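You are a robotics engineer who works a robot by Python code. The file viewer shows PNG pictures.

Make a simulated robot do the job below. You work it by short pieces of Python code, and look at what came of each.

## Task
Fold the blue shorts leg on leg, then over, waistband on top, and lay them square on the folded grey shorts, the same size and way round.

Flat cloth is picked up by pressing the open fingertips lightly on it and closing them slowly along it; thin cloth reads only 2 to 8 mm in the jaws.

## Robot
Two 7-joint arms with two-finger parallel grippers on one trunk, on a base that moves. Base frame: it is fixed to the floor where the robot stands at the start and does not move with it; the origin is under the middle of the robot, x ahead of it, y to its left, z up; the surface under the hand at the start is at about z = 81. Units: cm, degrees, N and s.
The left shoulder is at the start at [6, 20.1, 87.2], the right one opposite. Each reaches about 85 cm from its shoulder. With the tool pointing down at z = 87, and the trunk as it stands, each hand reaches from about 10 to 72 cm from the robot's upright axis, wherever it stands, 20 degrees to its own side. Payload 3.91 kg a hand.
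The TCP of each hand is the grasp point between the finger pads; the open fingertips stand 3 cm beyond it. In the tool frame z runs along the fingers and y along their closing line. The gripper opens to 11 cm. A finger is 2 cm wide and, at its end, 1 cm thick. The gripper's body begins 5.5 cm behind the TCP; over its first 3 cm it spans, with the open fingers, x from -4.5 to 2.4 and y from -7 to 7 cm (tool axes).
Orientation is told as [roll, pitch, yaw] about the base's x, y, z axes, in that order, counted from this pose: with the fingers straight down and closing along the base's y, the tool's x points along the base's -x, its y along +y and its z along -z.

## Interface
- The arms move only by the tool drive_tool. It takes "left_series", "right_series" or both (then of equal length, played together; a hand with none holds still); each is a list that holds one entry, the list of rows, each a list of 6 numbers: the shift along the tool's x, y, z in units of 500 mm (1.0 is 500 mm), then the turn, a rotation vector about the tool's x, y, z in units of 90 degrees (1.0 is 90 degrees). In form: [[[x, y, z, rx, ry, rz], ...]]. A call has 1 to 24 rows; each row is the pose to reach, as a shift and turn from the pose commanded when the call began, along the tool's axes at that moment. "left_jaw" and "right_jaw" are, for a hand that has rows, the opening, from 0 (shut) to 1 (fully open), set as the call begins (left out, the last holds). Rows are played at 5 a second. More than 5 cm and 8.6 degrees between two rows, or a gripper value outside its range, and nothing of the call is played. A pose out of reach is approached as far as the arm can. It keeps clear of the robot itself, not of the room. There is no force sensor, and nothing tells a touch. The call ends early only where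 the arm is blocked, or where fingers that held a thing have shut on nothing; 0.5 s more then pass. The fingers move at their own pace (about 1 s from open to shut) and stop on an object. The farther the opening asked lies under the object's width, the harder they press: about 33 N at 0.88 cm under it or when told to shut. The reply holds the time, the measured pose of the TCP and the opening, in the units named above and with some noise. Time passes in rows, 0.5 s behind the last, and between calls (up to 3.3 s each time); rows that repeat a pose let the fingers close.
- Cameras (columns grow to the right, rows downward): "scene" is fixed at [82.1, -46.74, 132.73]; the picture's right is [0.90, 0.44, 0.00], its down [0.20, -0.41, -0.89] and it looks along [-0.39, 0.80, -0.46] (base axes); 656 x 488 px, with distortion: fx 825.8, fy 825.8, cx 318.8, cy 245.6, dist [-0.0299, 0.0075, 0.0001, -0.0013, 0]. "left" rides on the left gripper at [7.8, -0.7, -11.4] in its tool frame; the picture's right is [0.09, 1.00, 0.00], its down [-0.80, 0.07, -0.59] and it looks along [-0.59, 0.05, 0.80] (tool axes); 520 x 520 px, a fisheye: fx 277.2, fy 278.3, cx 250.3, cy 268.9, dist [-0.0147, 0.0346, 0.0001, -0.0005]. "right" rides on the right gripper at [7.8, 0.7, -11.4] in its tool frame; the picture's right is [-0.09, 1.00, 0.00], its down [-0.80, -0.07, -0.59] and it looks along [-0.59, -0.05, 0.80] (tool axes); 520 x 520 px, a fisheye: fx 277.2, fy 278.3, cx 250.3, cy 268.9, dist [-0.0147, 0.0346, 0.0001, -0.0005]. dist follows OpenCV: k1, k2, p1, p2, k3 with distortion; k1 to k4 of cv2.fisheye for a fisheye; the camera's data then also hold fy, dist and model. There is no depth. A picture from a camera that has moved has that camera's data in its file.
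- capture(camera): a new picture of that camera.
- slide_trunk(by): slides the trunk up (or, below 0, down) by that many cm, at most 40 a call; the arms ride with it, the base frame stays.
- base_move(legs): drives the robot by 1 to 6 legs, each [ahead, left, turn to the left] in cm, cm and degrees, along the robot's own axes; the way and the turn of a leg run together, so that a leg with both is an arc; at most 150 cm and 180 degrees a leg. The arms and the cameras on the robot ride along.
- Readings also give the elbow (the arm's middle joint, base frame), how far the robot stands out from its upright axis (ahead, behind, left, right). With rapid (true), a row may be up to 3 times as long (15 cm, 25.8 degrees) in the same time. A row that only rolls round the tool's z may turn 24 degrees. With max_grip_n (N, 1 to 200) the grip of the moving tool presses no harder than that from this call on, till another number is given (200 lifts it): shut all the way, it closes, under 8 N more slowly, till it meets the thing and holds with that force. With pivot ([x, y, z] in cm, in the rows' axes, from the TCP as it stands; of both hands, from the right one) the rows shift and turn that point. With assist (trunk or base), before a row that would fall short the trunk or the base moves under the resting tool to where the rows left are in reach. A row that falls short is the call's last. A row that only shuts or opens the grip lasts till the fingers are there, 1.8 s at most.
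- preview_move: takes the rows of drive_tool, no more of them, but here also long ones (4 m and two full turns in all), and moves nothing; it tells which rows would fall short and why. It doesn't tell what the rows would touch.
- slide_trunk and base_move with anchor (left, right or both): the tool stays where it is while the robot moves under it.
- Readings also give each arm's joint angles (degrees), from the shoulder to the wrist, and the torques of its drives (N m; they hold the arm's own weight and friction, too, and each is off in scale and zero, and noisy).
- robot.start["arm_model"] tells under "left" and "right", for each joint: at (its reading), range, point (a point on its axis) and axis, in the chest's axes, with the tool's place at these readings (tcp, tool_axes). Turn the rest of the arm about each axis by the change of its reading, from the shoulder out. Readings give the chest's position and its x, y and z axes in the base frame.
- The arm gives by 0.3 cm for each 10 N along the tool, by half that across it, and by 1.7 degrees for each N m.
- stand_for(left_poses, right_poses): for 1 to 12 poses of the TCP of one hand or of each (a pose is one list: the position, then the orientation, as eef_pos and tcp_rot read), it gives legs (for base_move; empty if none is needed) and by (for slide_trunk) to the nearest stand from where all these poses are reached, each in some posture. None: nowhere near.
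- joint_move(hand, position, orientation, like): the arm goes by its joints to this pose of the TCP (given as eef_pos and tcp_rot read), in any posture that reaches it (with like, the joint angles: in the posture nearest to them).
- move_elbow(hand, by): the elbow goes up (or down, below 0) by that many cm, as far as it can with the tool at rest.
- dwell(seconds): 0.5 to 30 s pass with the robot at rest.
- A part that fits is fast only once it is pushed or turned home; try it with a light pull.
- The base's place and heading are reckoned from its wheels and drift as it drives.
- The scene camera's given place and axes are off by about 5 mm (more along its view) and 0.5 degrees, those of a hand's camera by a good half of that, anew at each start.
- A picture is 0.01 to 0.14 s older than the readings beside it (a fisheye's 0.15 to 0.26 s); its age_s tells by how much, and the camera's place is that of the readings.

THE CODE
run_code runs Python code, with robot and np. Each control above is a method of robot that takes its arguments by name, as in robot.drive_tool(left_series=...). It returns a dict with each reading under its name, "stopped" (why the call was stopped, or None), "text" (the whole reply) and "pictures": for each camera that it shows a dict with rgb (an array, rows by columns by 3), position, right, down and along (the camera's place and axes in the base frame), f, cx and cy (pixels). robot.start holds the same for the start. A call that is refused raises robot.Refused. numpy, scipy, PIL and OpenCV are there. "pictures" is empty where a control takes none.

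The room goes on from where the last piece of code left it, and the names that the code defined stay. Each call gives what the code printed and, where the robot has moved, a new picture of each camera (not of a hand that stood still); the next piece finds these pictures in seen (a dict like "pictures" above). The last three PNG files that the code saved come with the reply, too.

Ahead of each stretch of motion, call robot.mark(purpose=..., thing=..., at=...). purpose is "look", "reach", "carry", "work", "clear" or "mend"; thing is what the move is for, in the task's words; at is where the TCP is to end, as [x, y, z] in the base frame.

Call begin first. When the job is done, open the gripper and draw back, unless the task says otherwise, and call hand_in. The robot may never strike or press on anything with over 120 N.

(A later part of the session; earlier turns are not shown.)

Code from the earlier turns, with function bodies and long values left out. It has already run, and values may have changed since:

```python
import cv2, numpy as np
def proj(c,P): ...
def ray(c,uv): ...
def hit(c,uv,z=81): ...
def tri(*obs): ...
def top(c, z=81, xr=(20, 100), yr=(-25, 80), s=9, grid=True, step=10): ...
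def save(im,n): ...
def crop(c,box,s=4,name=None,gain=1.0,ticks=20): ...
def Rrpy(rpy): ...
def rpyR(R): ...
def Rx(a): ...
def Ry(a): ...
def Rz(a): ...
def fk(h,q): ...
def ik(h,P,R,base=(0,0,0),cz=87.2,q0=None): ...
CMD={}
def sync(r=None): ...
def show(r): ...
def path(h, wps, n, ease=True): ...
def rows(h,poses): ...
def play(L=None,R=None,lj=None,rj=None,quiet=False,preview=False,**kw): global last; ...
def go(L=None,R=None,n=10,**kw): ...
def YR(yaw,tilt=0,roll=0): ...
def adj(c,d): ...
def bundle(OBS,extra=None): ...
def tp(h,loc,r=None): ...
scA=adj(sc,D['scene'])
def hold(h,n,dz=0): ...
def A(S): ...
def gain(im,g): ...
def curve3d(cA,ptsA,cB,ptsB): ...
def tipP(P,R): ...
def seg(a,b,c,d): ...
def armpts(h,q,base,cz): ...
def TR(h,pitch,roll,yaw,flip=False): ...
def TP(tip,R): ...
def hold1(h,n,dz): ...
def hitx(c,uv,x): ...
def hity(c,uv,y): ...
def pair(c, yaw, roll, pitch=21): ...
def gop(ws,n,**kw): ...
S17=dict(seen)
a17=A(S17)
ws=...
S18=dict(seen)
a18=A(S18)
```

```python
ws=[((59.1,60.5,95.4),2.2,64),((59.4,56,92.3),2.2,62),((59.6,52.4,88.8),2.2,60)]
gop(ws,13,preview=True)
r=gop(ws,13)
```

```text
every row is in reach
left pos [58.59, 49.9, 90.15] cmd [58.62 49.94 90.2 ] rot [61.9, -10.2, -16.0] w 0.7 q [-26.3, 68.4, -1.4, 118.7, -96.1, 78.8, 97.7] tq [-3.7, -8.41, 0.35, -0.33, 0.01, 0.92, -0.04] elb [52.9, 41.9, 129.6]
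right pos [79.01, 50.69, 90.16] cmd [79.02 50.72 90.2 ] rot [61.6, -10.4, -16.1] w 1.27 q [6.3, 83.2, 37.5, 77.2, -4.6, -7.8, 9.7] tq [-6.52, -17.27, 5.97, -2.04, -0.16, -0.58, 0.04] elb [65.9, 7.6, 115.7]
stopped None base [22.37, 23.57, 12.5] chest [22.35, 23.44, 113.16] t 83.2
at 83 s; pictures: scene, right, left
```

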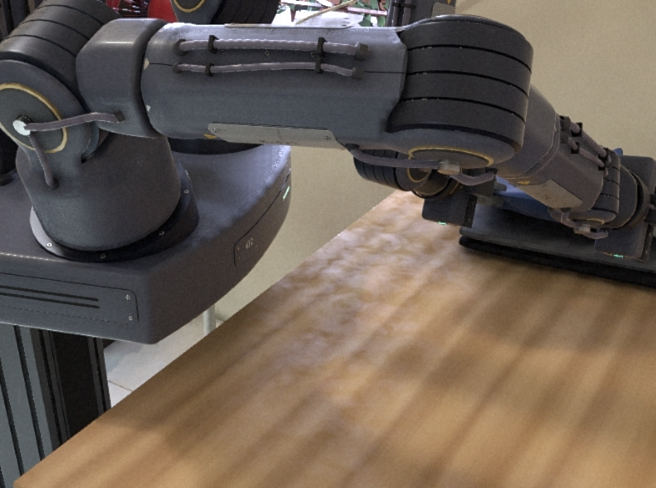

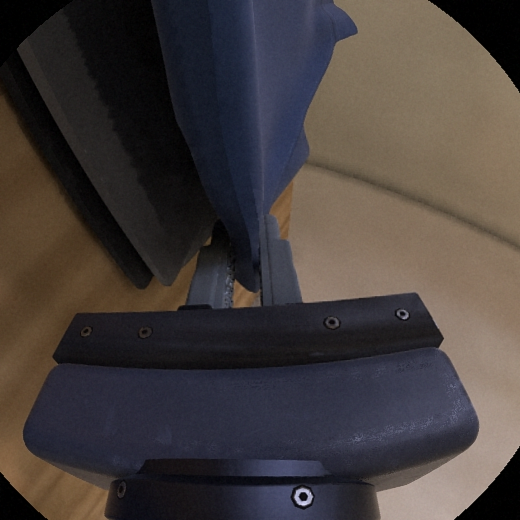

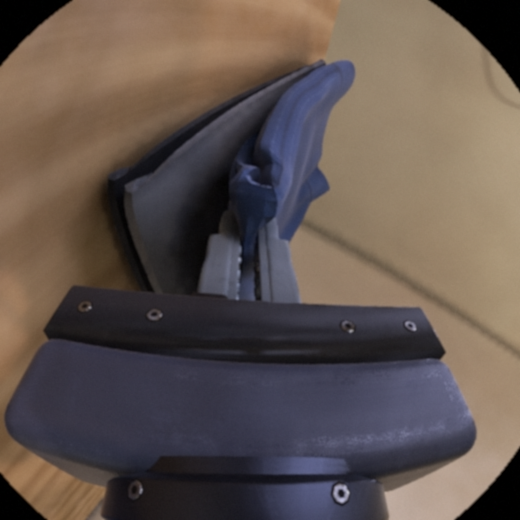

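```python
S19=dict(seen);a19=A(S19)
crop(S19['left'],(90,40,370,310),4,'a.png',1.8,20)
crop(S19['right'],(100,0,380,310),3,'b.png',2.2,20)
c=a19['left'];print(c['position'],a19['right']['position'])
print('grey fold corner',proj(c,np.array([55.75,47.7,84.6])),'grey waist corner',proj(c,np.array([53.7,74.2,84.2])))
for uv in [(348,61),(355,75)]: print(uv,hity(c,uv,75))
for uv in [(290,90),(262,135),(258,155)]: print(uv,[hitx(c,uv,x) for x in (54.5,55.5)])
print('far waist',tri((c,(329,188)),(a19['right'],(357,32))))
print('far hem?',hit(a19['right'],(309,155),86),hit(a19['right'],(309,155),87))
```

```text
[47.82 42.26 93.59] [67.88 43.82 94.64]
grey fold corner [125.96 191.05] grey waist corner [322.86  59.3 ]
(348, 61) [53.11 75.   86.77]
(355, 75) [54.39 75.   87.96]
(290, 90) [array([54.5 , 61.99, 85.88]), array([55.5 , 64.94, 84.73])]
(262, 135) [array([54.5 , 53.8 , 88.07]), array([55.5 , 55.53, 87.24])]
(258, 155) [array([54.5 , 51.97, 88.89]), array([55.5 , 53.43, 88.19])]
far waist (array([71.45, 76.34, 89.32]), [np.float64(0.0384190985214864), np.float64(0.03831503233027657)])
far hem? [86.68 72.93 86.  ] [84.5  69.56 87.  ]
at 83 s; pictures: a.png, b.png
```

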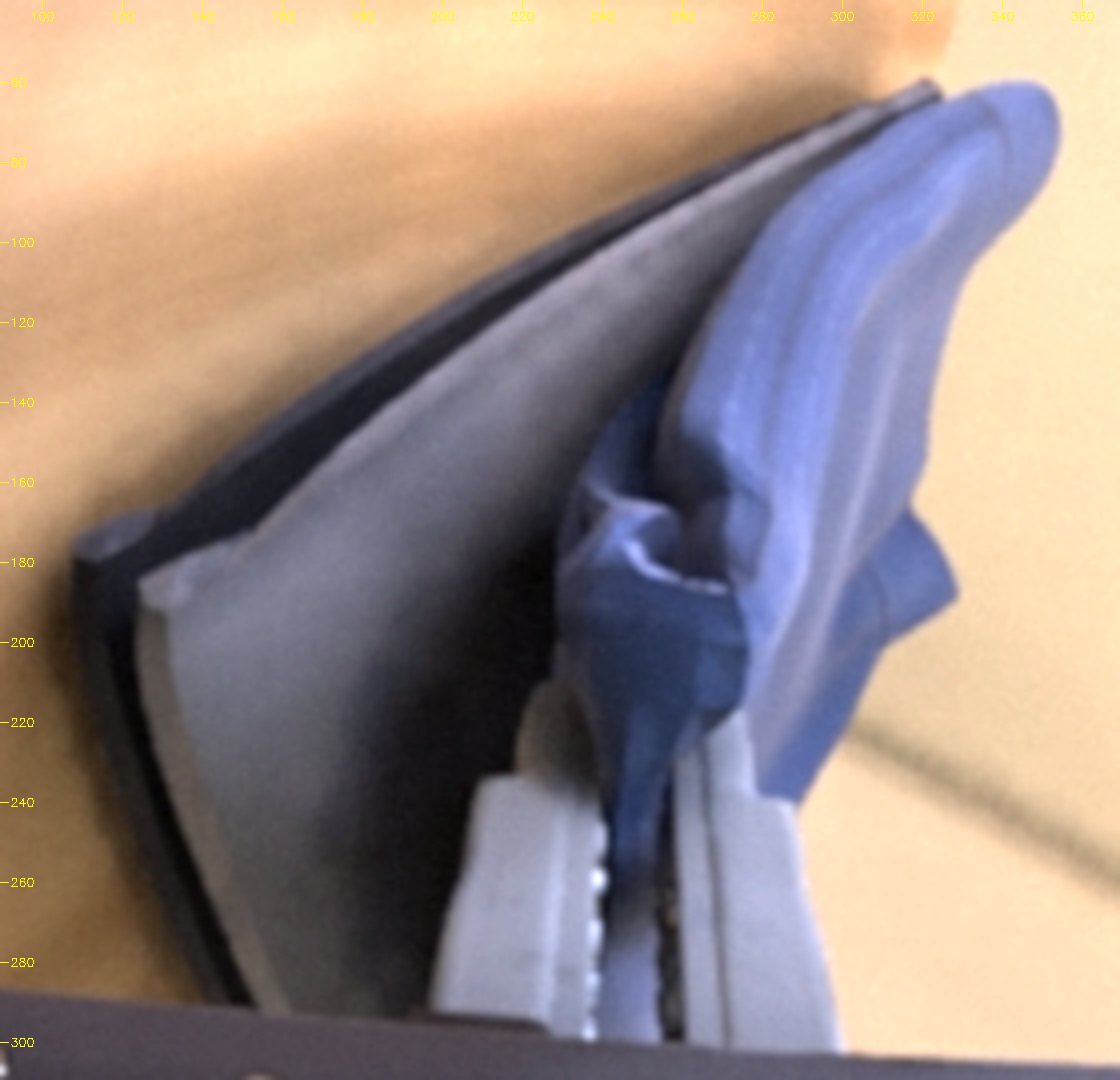

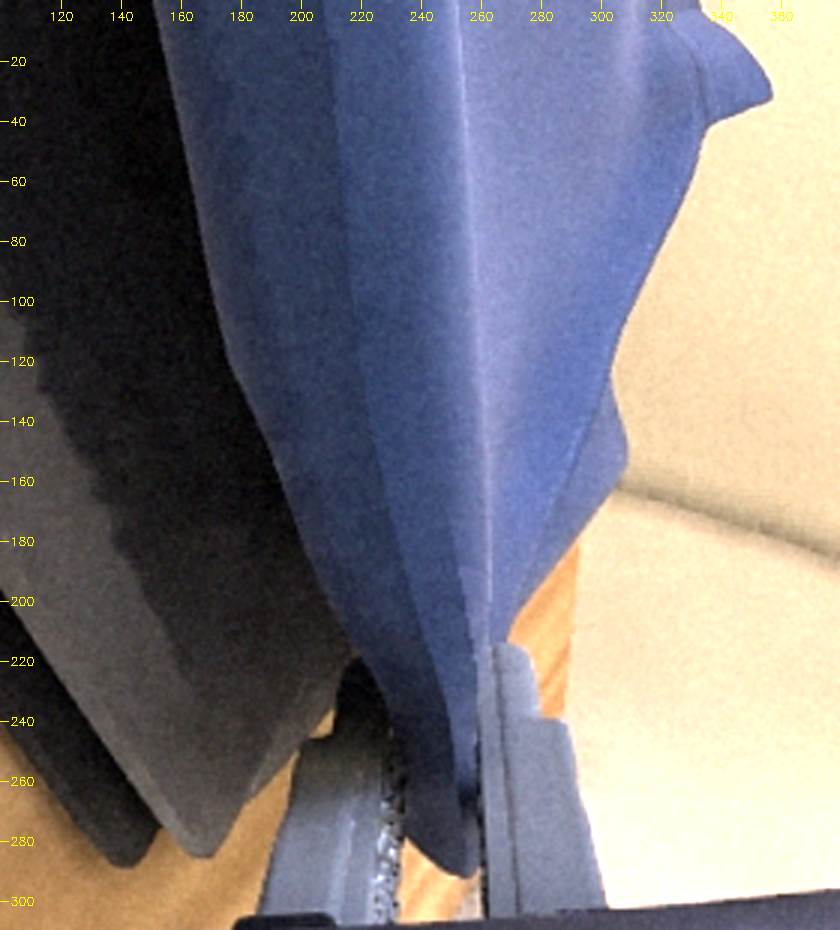

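```python
r=gop([((59.9,51.0,87.1),2.2,62)],4)
robot.mark(purpose='clear',thing='blue shorts: let go on the grey shorts and draw back',at=[76,42,106])
def release(h,dw):
    P,R=CMD[h];up=R[:,1]*np.sign(R[2,1]);P1=P+up*dw/2
    out=[(P+up*dw/2*0.55,R),(P1,R),(P1,R)]
    for d in [0.6,1.6,3,4.6,6.2,7.4,8]: out.append((P1+np.array([0,-d,0.16*d]),R))
    return out
r=play(release('left',3.8),release('right',3.2),lj=4.5,rj=4.5)
```

```text
left pos [58.87, 48.47, 88.45] cmd [58.92 48.49 88.41] rot [63.6, -9.8, -16.8] w 0.7 q [-27.8, 73.4, -1.2, 115.2, -94.9, 80.6, 98.5] tq [-3.86, -8.82, 0.45, -0.58, -0.09, 0.82, -0.06] elb [53.9, 40.0, 127.4]
right pos [79.32, 49.21, 88.42] cmd [79.33 49.27 88.41] rot [63.4, -9.7, -16.4] w 1.27 q [12.0, 87.1, 41.7, 77.3, -9.3, -7.4, 7.4] tq [-6.19, -17.51, 6.0, -1.15, -0.07, -0.56, 0.04] elb [66.1, 5.3, 112.4]
stopped None base [22.37, 23.57, 12.5] chest [22.34, 23.43, 113.16] t 84.6
left pos [58.85, 41.26, 91.39] cmd [58.89 41.38 91.37] rot [63.6, -9.7, -16.8] w 4.5 q [-34.9, 72.5, 6.1, 110.7, -84.3, 86.5, 93.3] tq [-3.21, -9.62, 0.76, -1.35, -0.03, 0.95, -0.02] elb [52.3, 36.6, 129.1]
right pos [79.25, 42.03, 91.05] cmd [79.3  42.02 91.11] rot [63.6, -9.7, -16.4] w 4.47 q [22.3, 79.4, 43.7, 88.7, -10.8, -6.2, 6.4] tq [-6.35, -15.54, 6.57, -0.59, -0.03, -0.43, 0.0] elb [65.4, -1.9, 114.7]
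stopped None base [22.37, 23.57, 12.5] chest [22.34, 23.36, 113.14] t 87.6
at 88 s; pictures: scene, right, left
```

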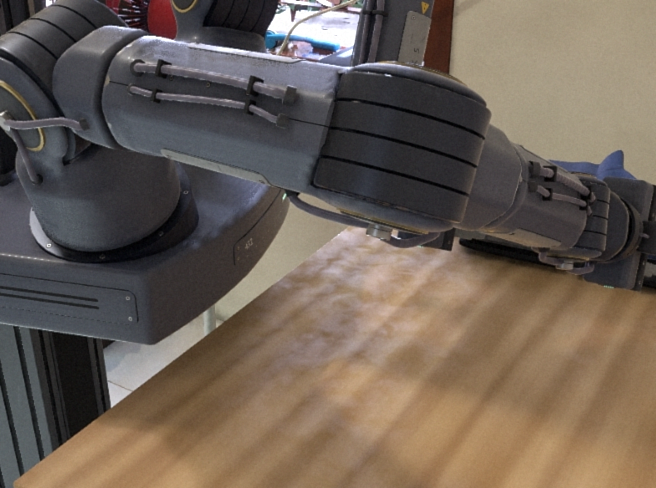

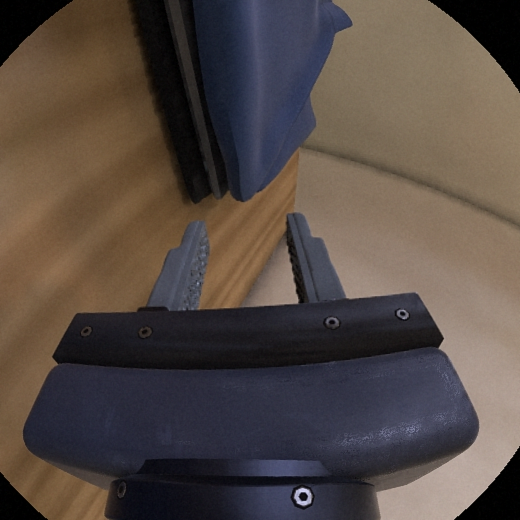

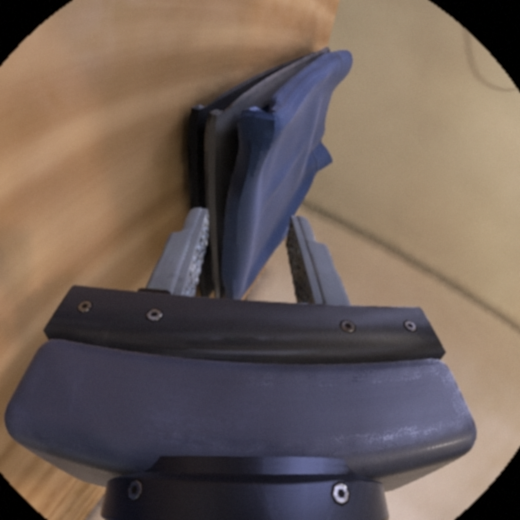

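```python
Lw=[TP((58.5,46,98),TR('x',17,42,2)),TP((57,53,108),TR('x',10,18,2))]
Rw=[TP((79,42,98),TR('x',17,46,2)),TP((77,44,109),TR('x',12,30,2))]
go(Lw,Rw,n=13,preview=True)
r=go(Lw,Rw,n=13,lj=11,rj=11)
```

```text
every row is in reach
left pos [56.49, 52.03, 110.81] cmd [ 56.51  52.07 110.81] rot [18.3, -9.4, -1.2] w 10.97 q [-3.5, 11.2, 18.9, 117.1, -48.3, 63.0, 34.4] tq [-1.93, -4.55, 1.59, -8.52, -0.24, 0.04, -0.01] elb [27.5, 56.5, 144.4]
right pos [76.4, 42.51, 111.49] cmd [ 76.43  42.51 111.54] rot [30.8, -10.4, -4.3] w 10.97 q [-26.2, 43.2, 0.0, 77.4, -1.5, 40.4, 38.0] tq [-4.92, -15.02, 1.97, -6.6, 0.24, -0.61, 0.01] elb [52.3, 10.7, 139.8]
stopped None base [22.37, 23.57, 12.5] chest [22.26, 23.48, 113.14] t 91.5
at 92 s; pictures: scene, right, left
```

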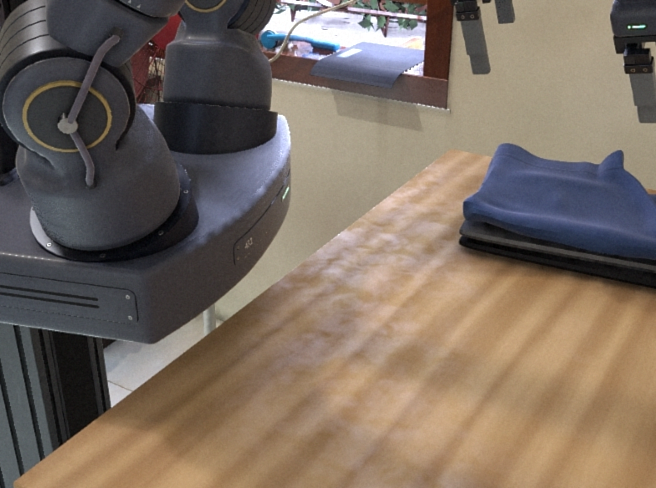

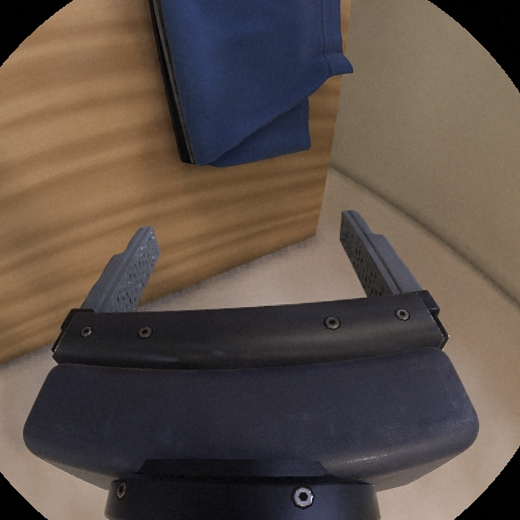

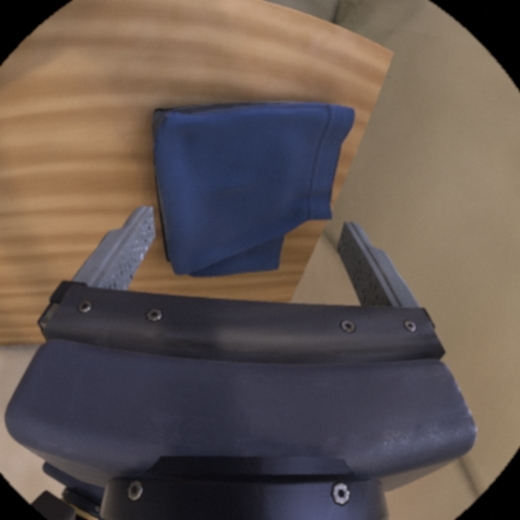

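```python
S20=dict(seen);a20=A(S20)
GR=np.array([(55.75,47.7),(53.75,74.3),(72.6,75.6),(73.2,71.5),(75.5,68.8),(83,69),(84.8,67.5),(84.4,53),(83,48.6)])
ims=[]
for k in ['right','left']:
    im=gain(top(a20[k],z=86.5,xr=(48,92),yr=(42,84),s=12,step=5),1.5)
    cv2.polylines(im,[np.array([[(84-y)*12,(92-x)*12] for x,y in GR],np.int32)],True,(255,0,0),1);ims.append(im)
save(np.hstack(ims),'a.png')
crop(S20['scene'],(440,125,656,300),5,'b.png',1.5,20)
save(np.hstack([crop(S20['left'],(140,90,370,290),3,None,1.5,20),crop(S20['right'],(140,0,370,200),3,None,1.9,20)]),'c.png')
l,r_=a20['left'],a20['right']
print('far waist',tri((l,(331,218)),(r_,(353,71))))
print('far hem',tri((l,(278,268)),(r_,(310,149))))
print('far fold',tri((l,(176,273)),(r_,(198,164))))
print('near fold',tri((l,(163,114)),(scA,(465,203))))
print('near waist',tri((l,(353,110)),(scA,(502,144))))
print('hem meets',tri((l,(284,235)),(r_,(308,97))))
```

```text
far waist (array([71.64, 74.89, 89.58]), [np.float64(0.03444547450677537), np.float64(0.03404717745782778)])
far hem (array([85.59, 69.07, 86.62]), [np.float64(0.03631709456791103), np.float64(0.0357658915289794)])
far fold (array([82.57, 49.1 , 86.78]), [np.float64(0.20192215501567035), np.float64(0.20186310880583375)])
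near fold (array([55.65, 48.91, 88.08]), [np.float64(0.1706708441516767), np.float64(0.17063203610789726)])
near waist (array([53.84, 74.55, 87.28]), [np.float64(0.14800604441183998), np.float64(0.14795517222061133)])
hem meets (array([76.07, 67.71, 87.49]), [np.float64(0.22695025101074687), np.float64(0.22688058285780396)])
at 92 s; pictures: a.png, b.png, c.png
```

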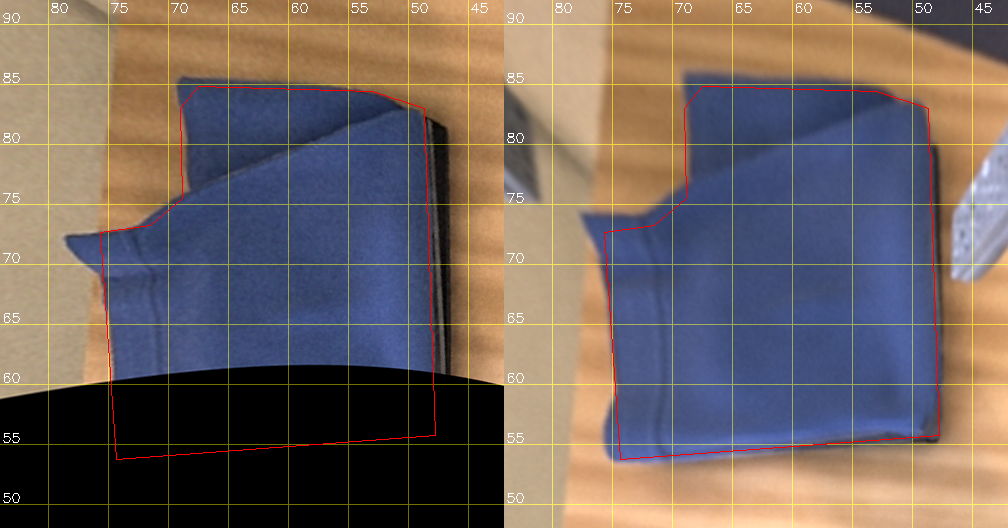

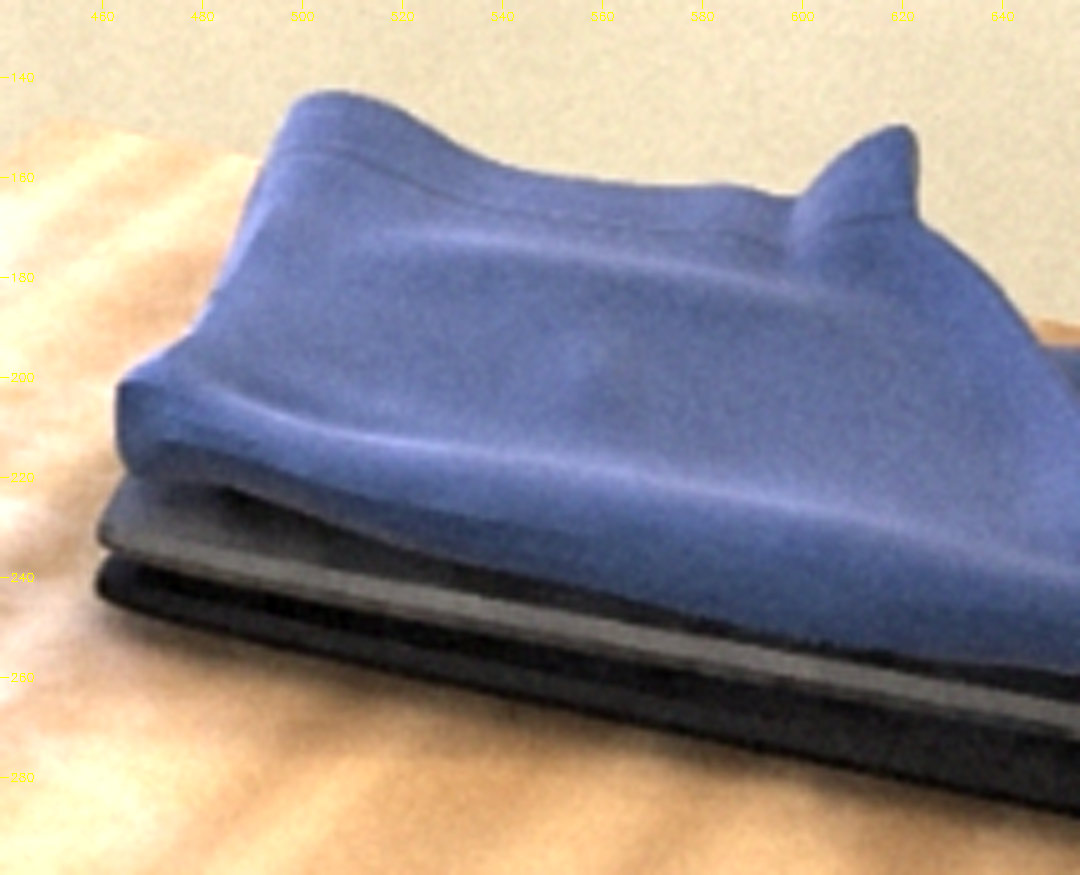

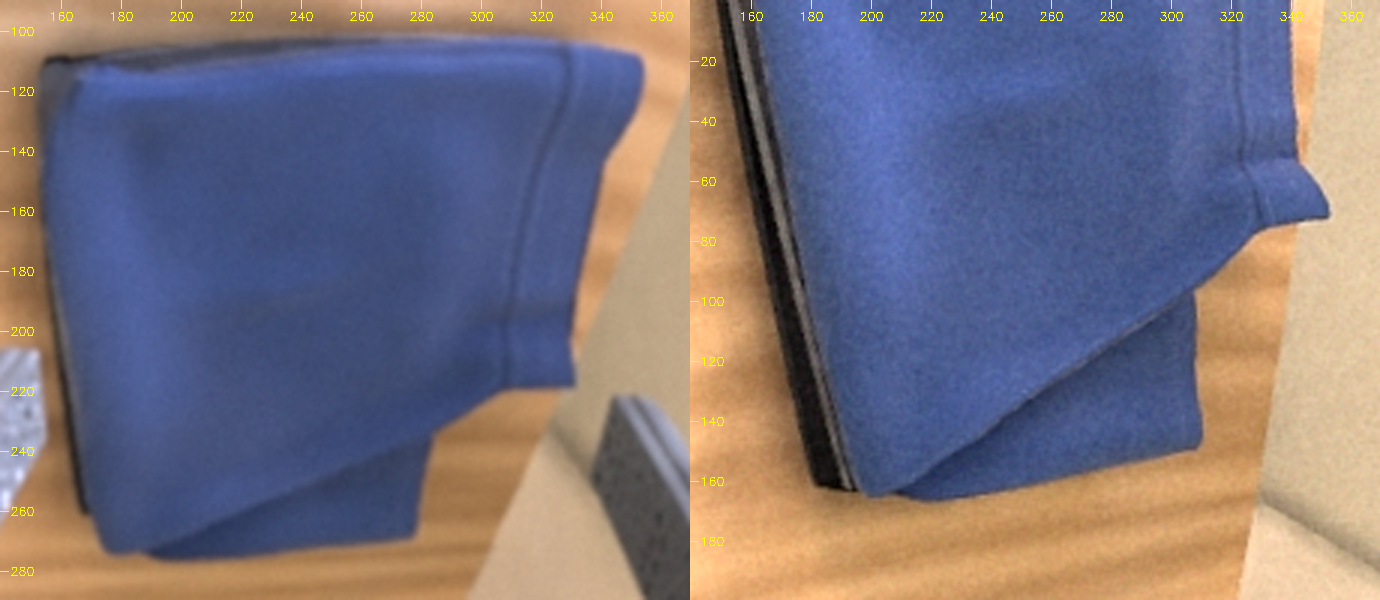

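Request:
hand_in()

```text
Handed in.
```

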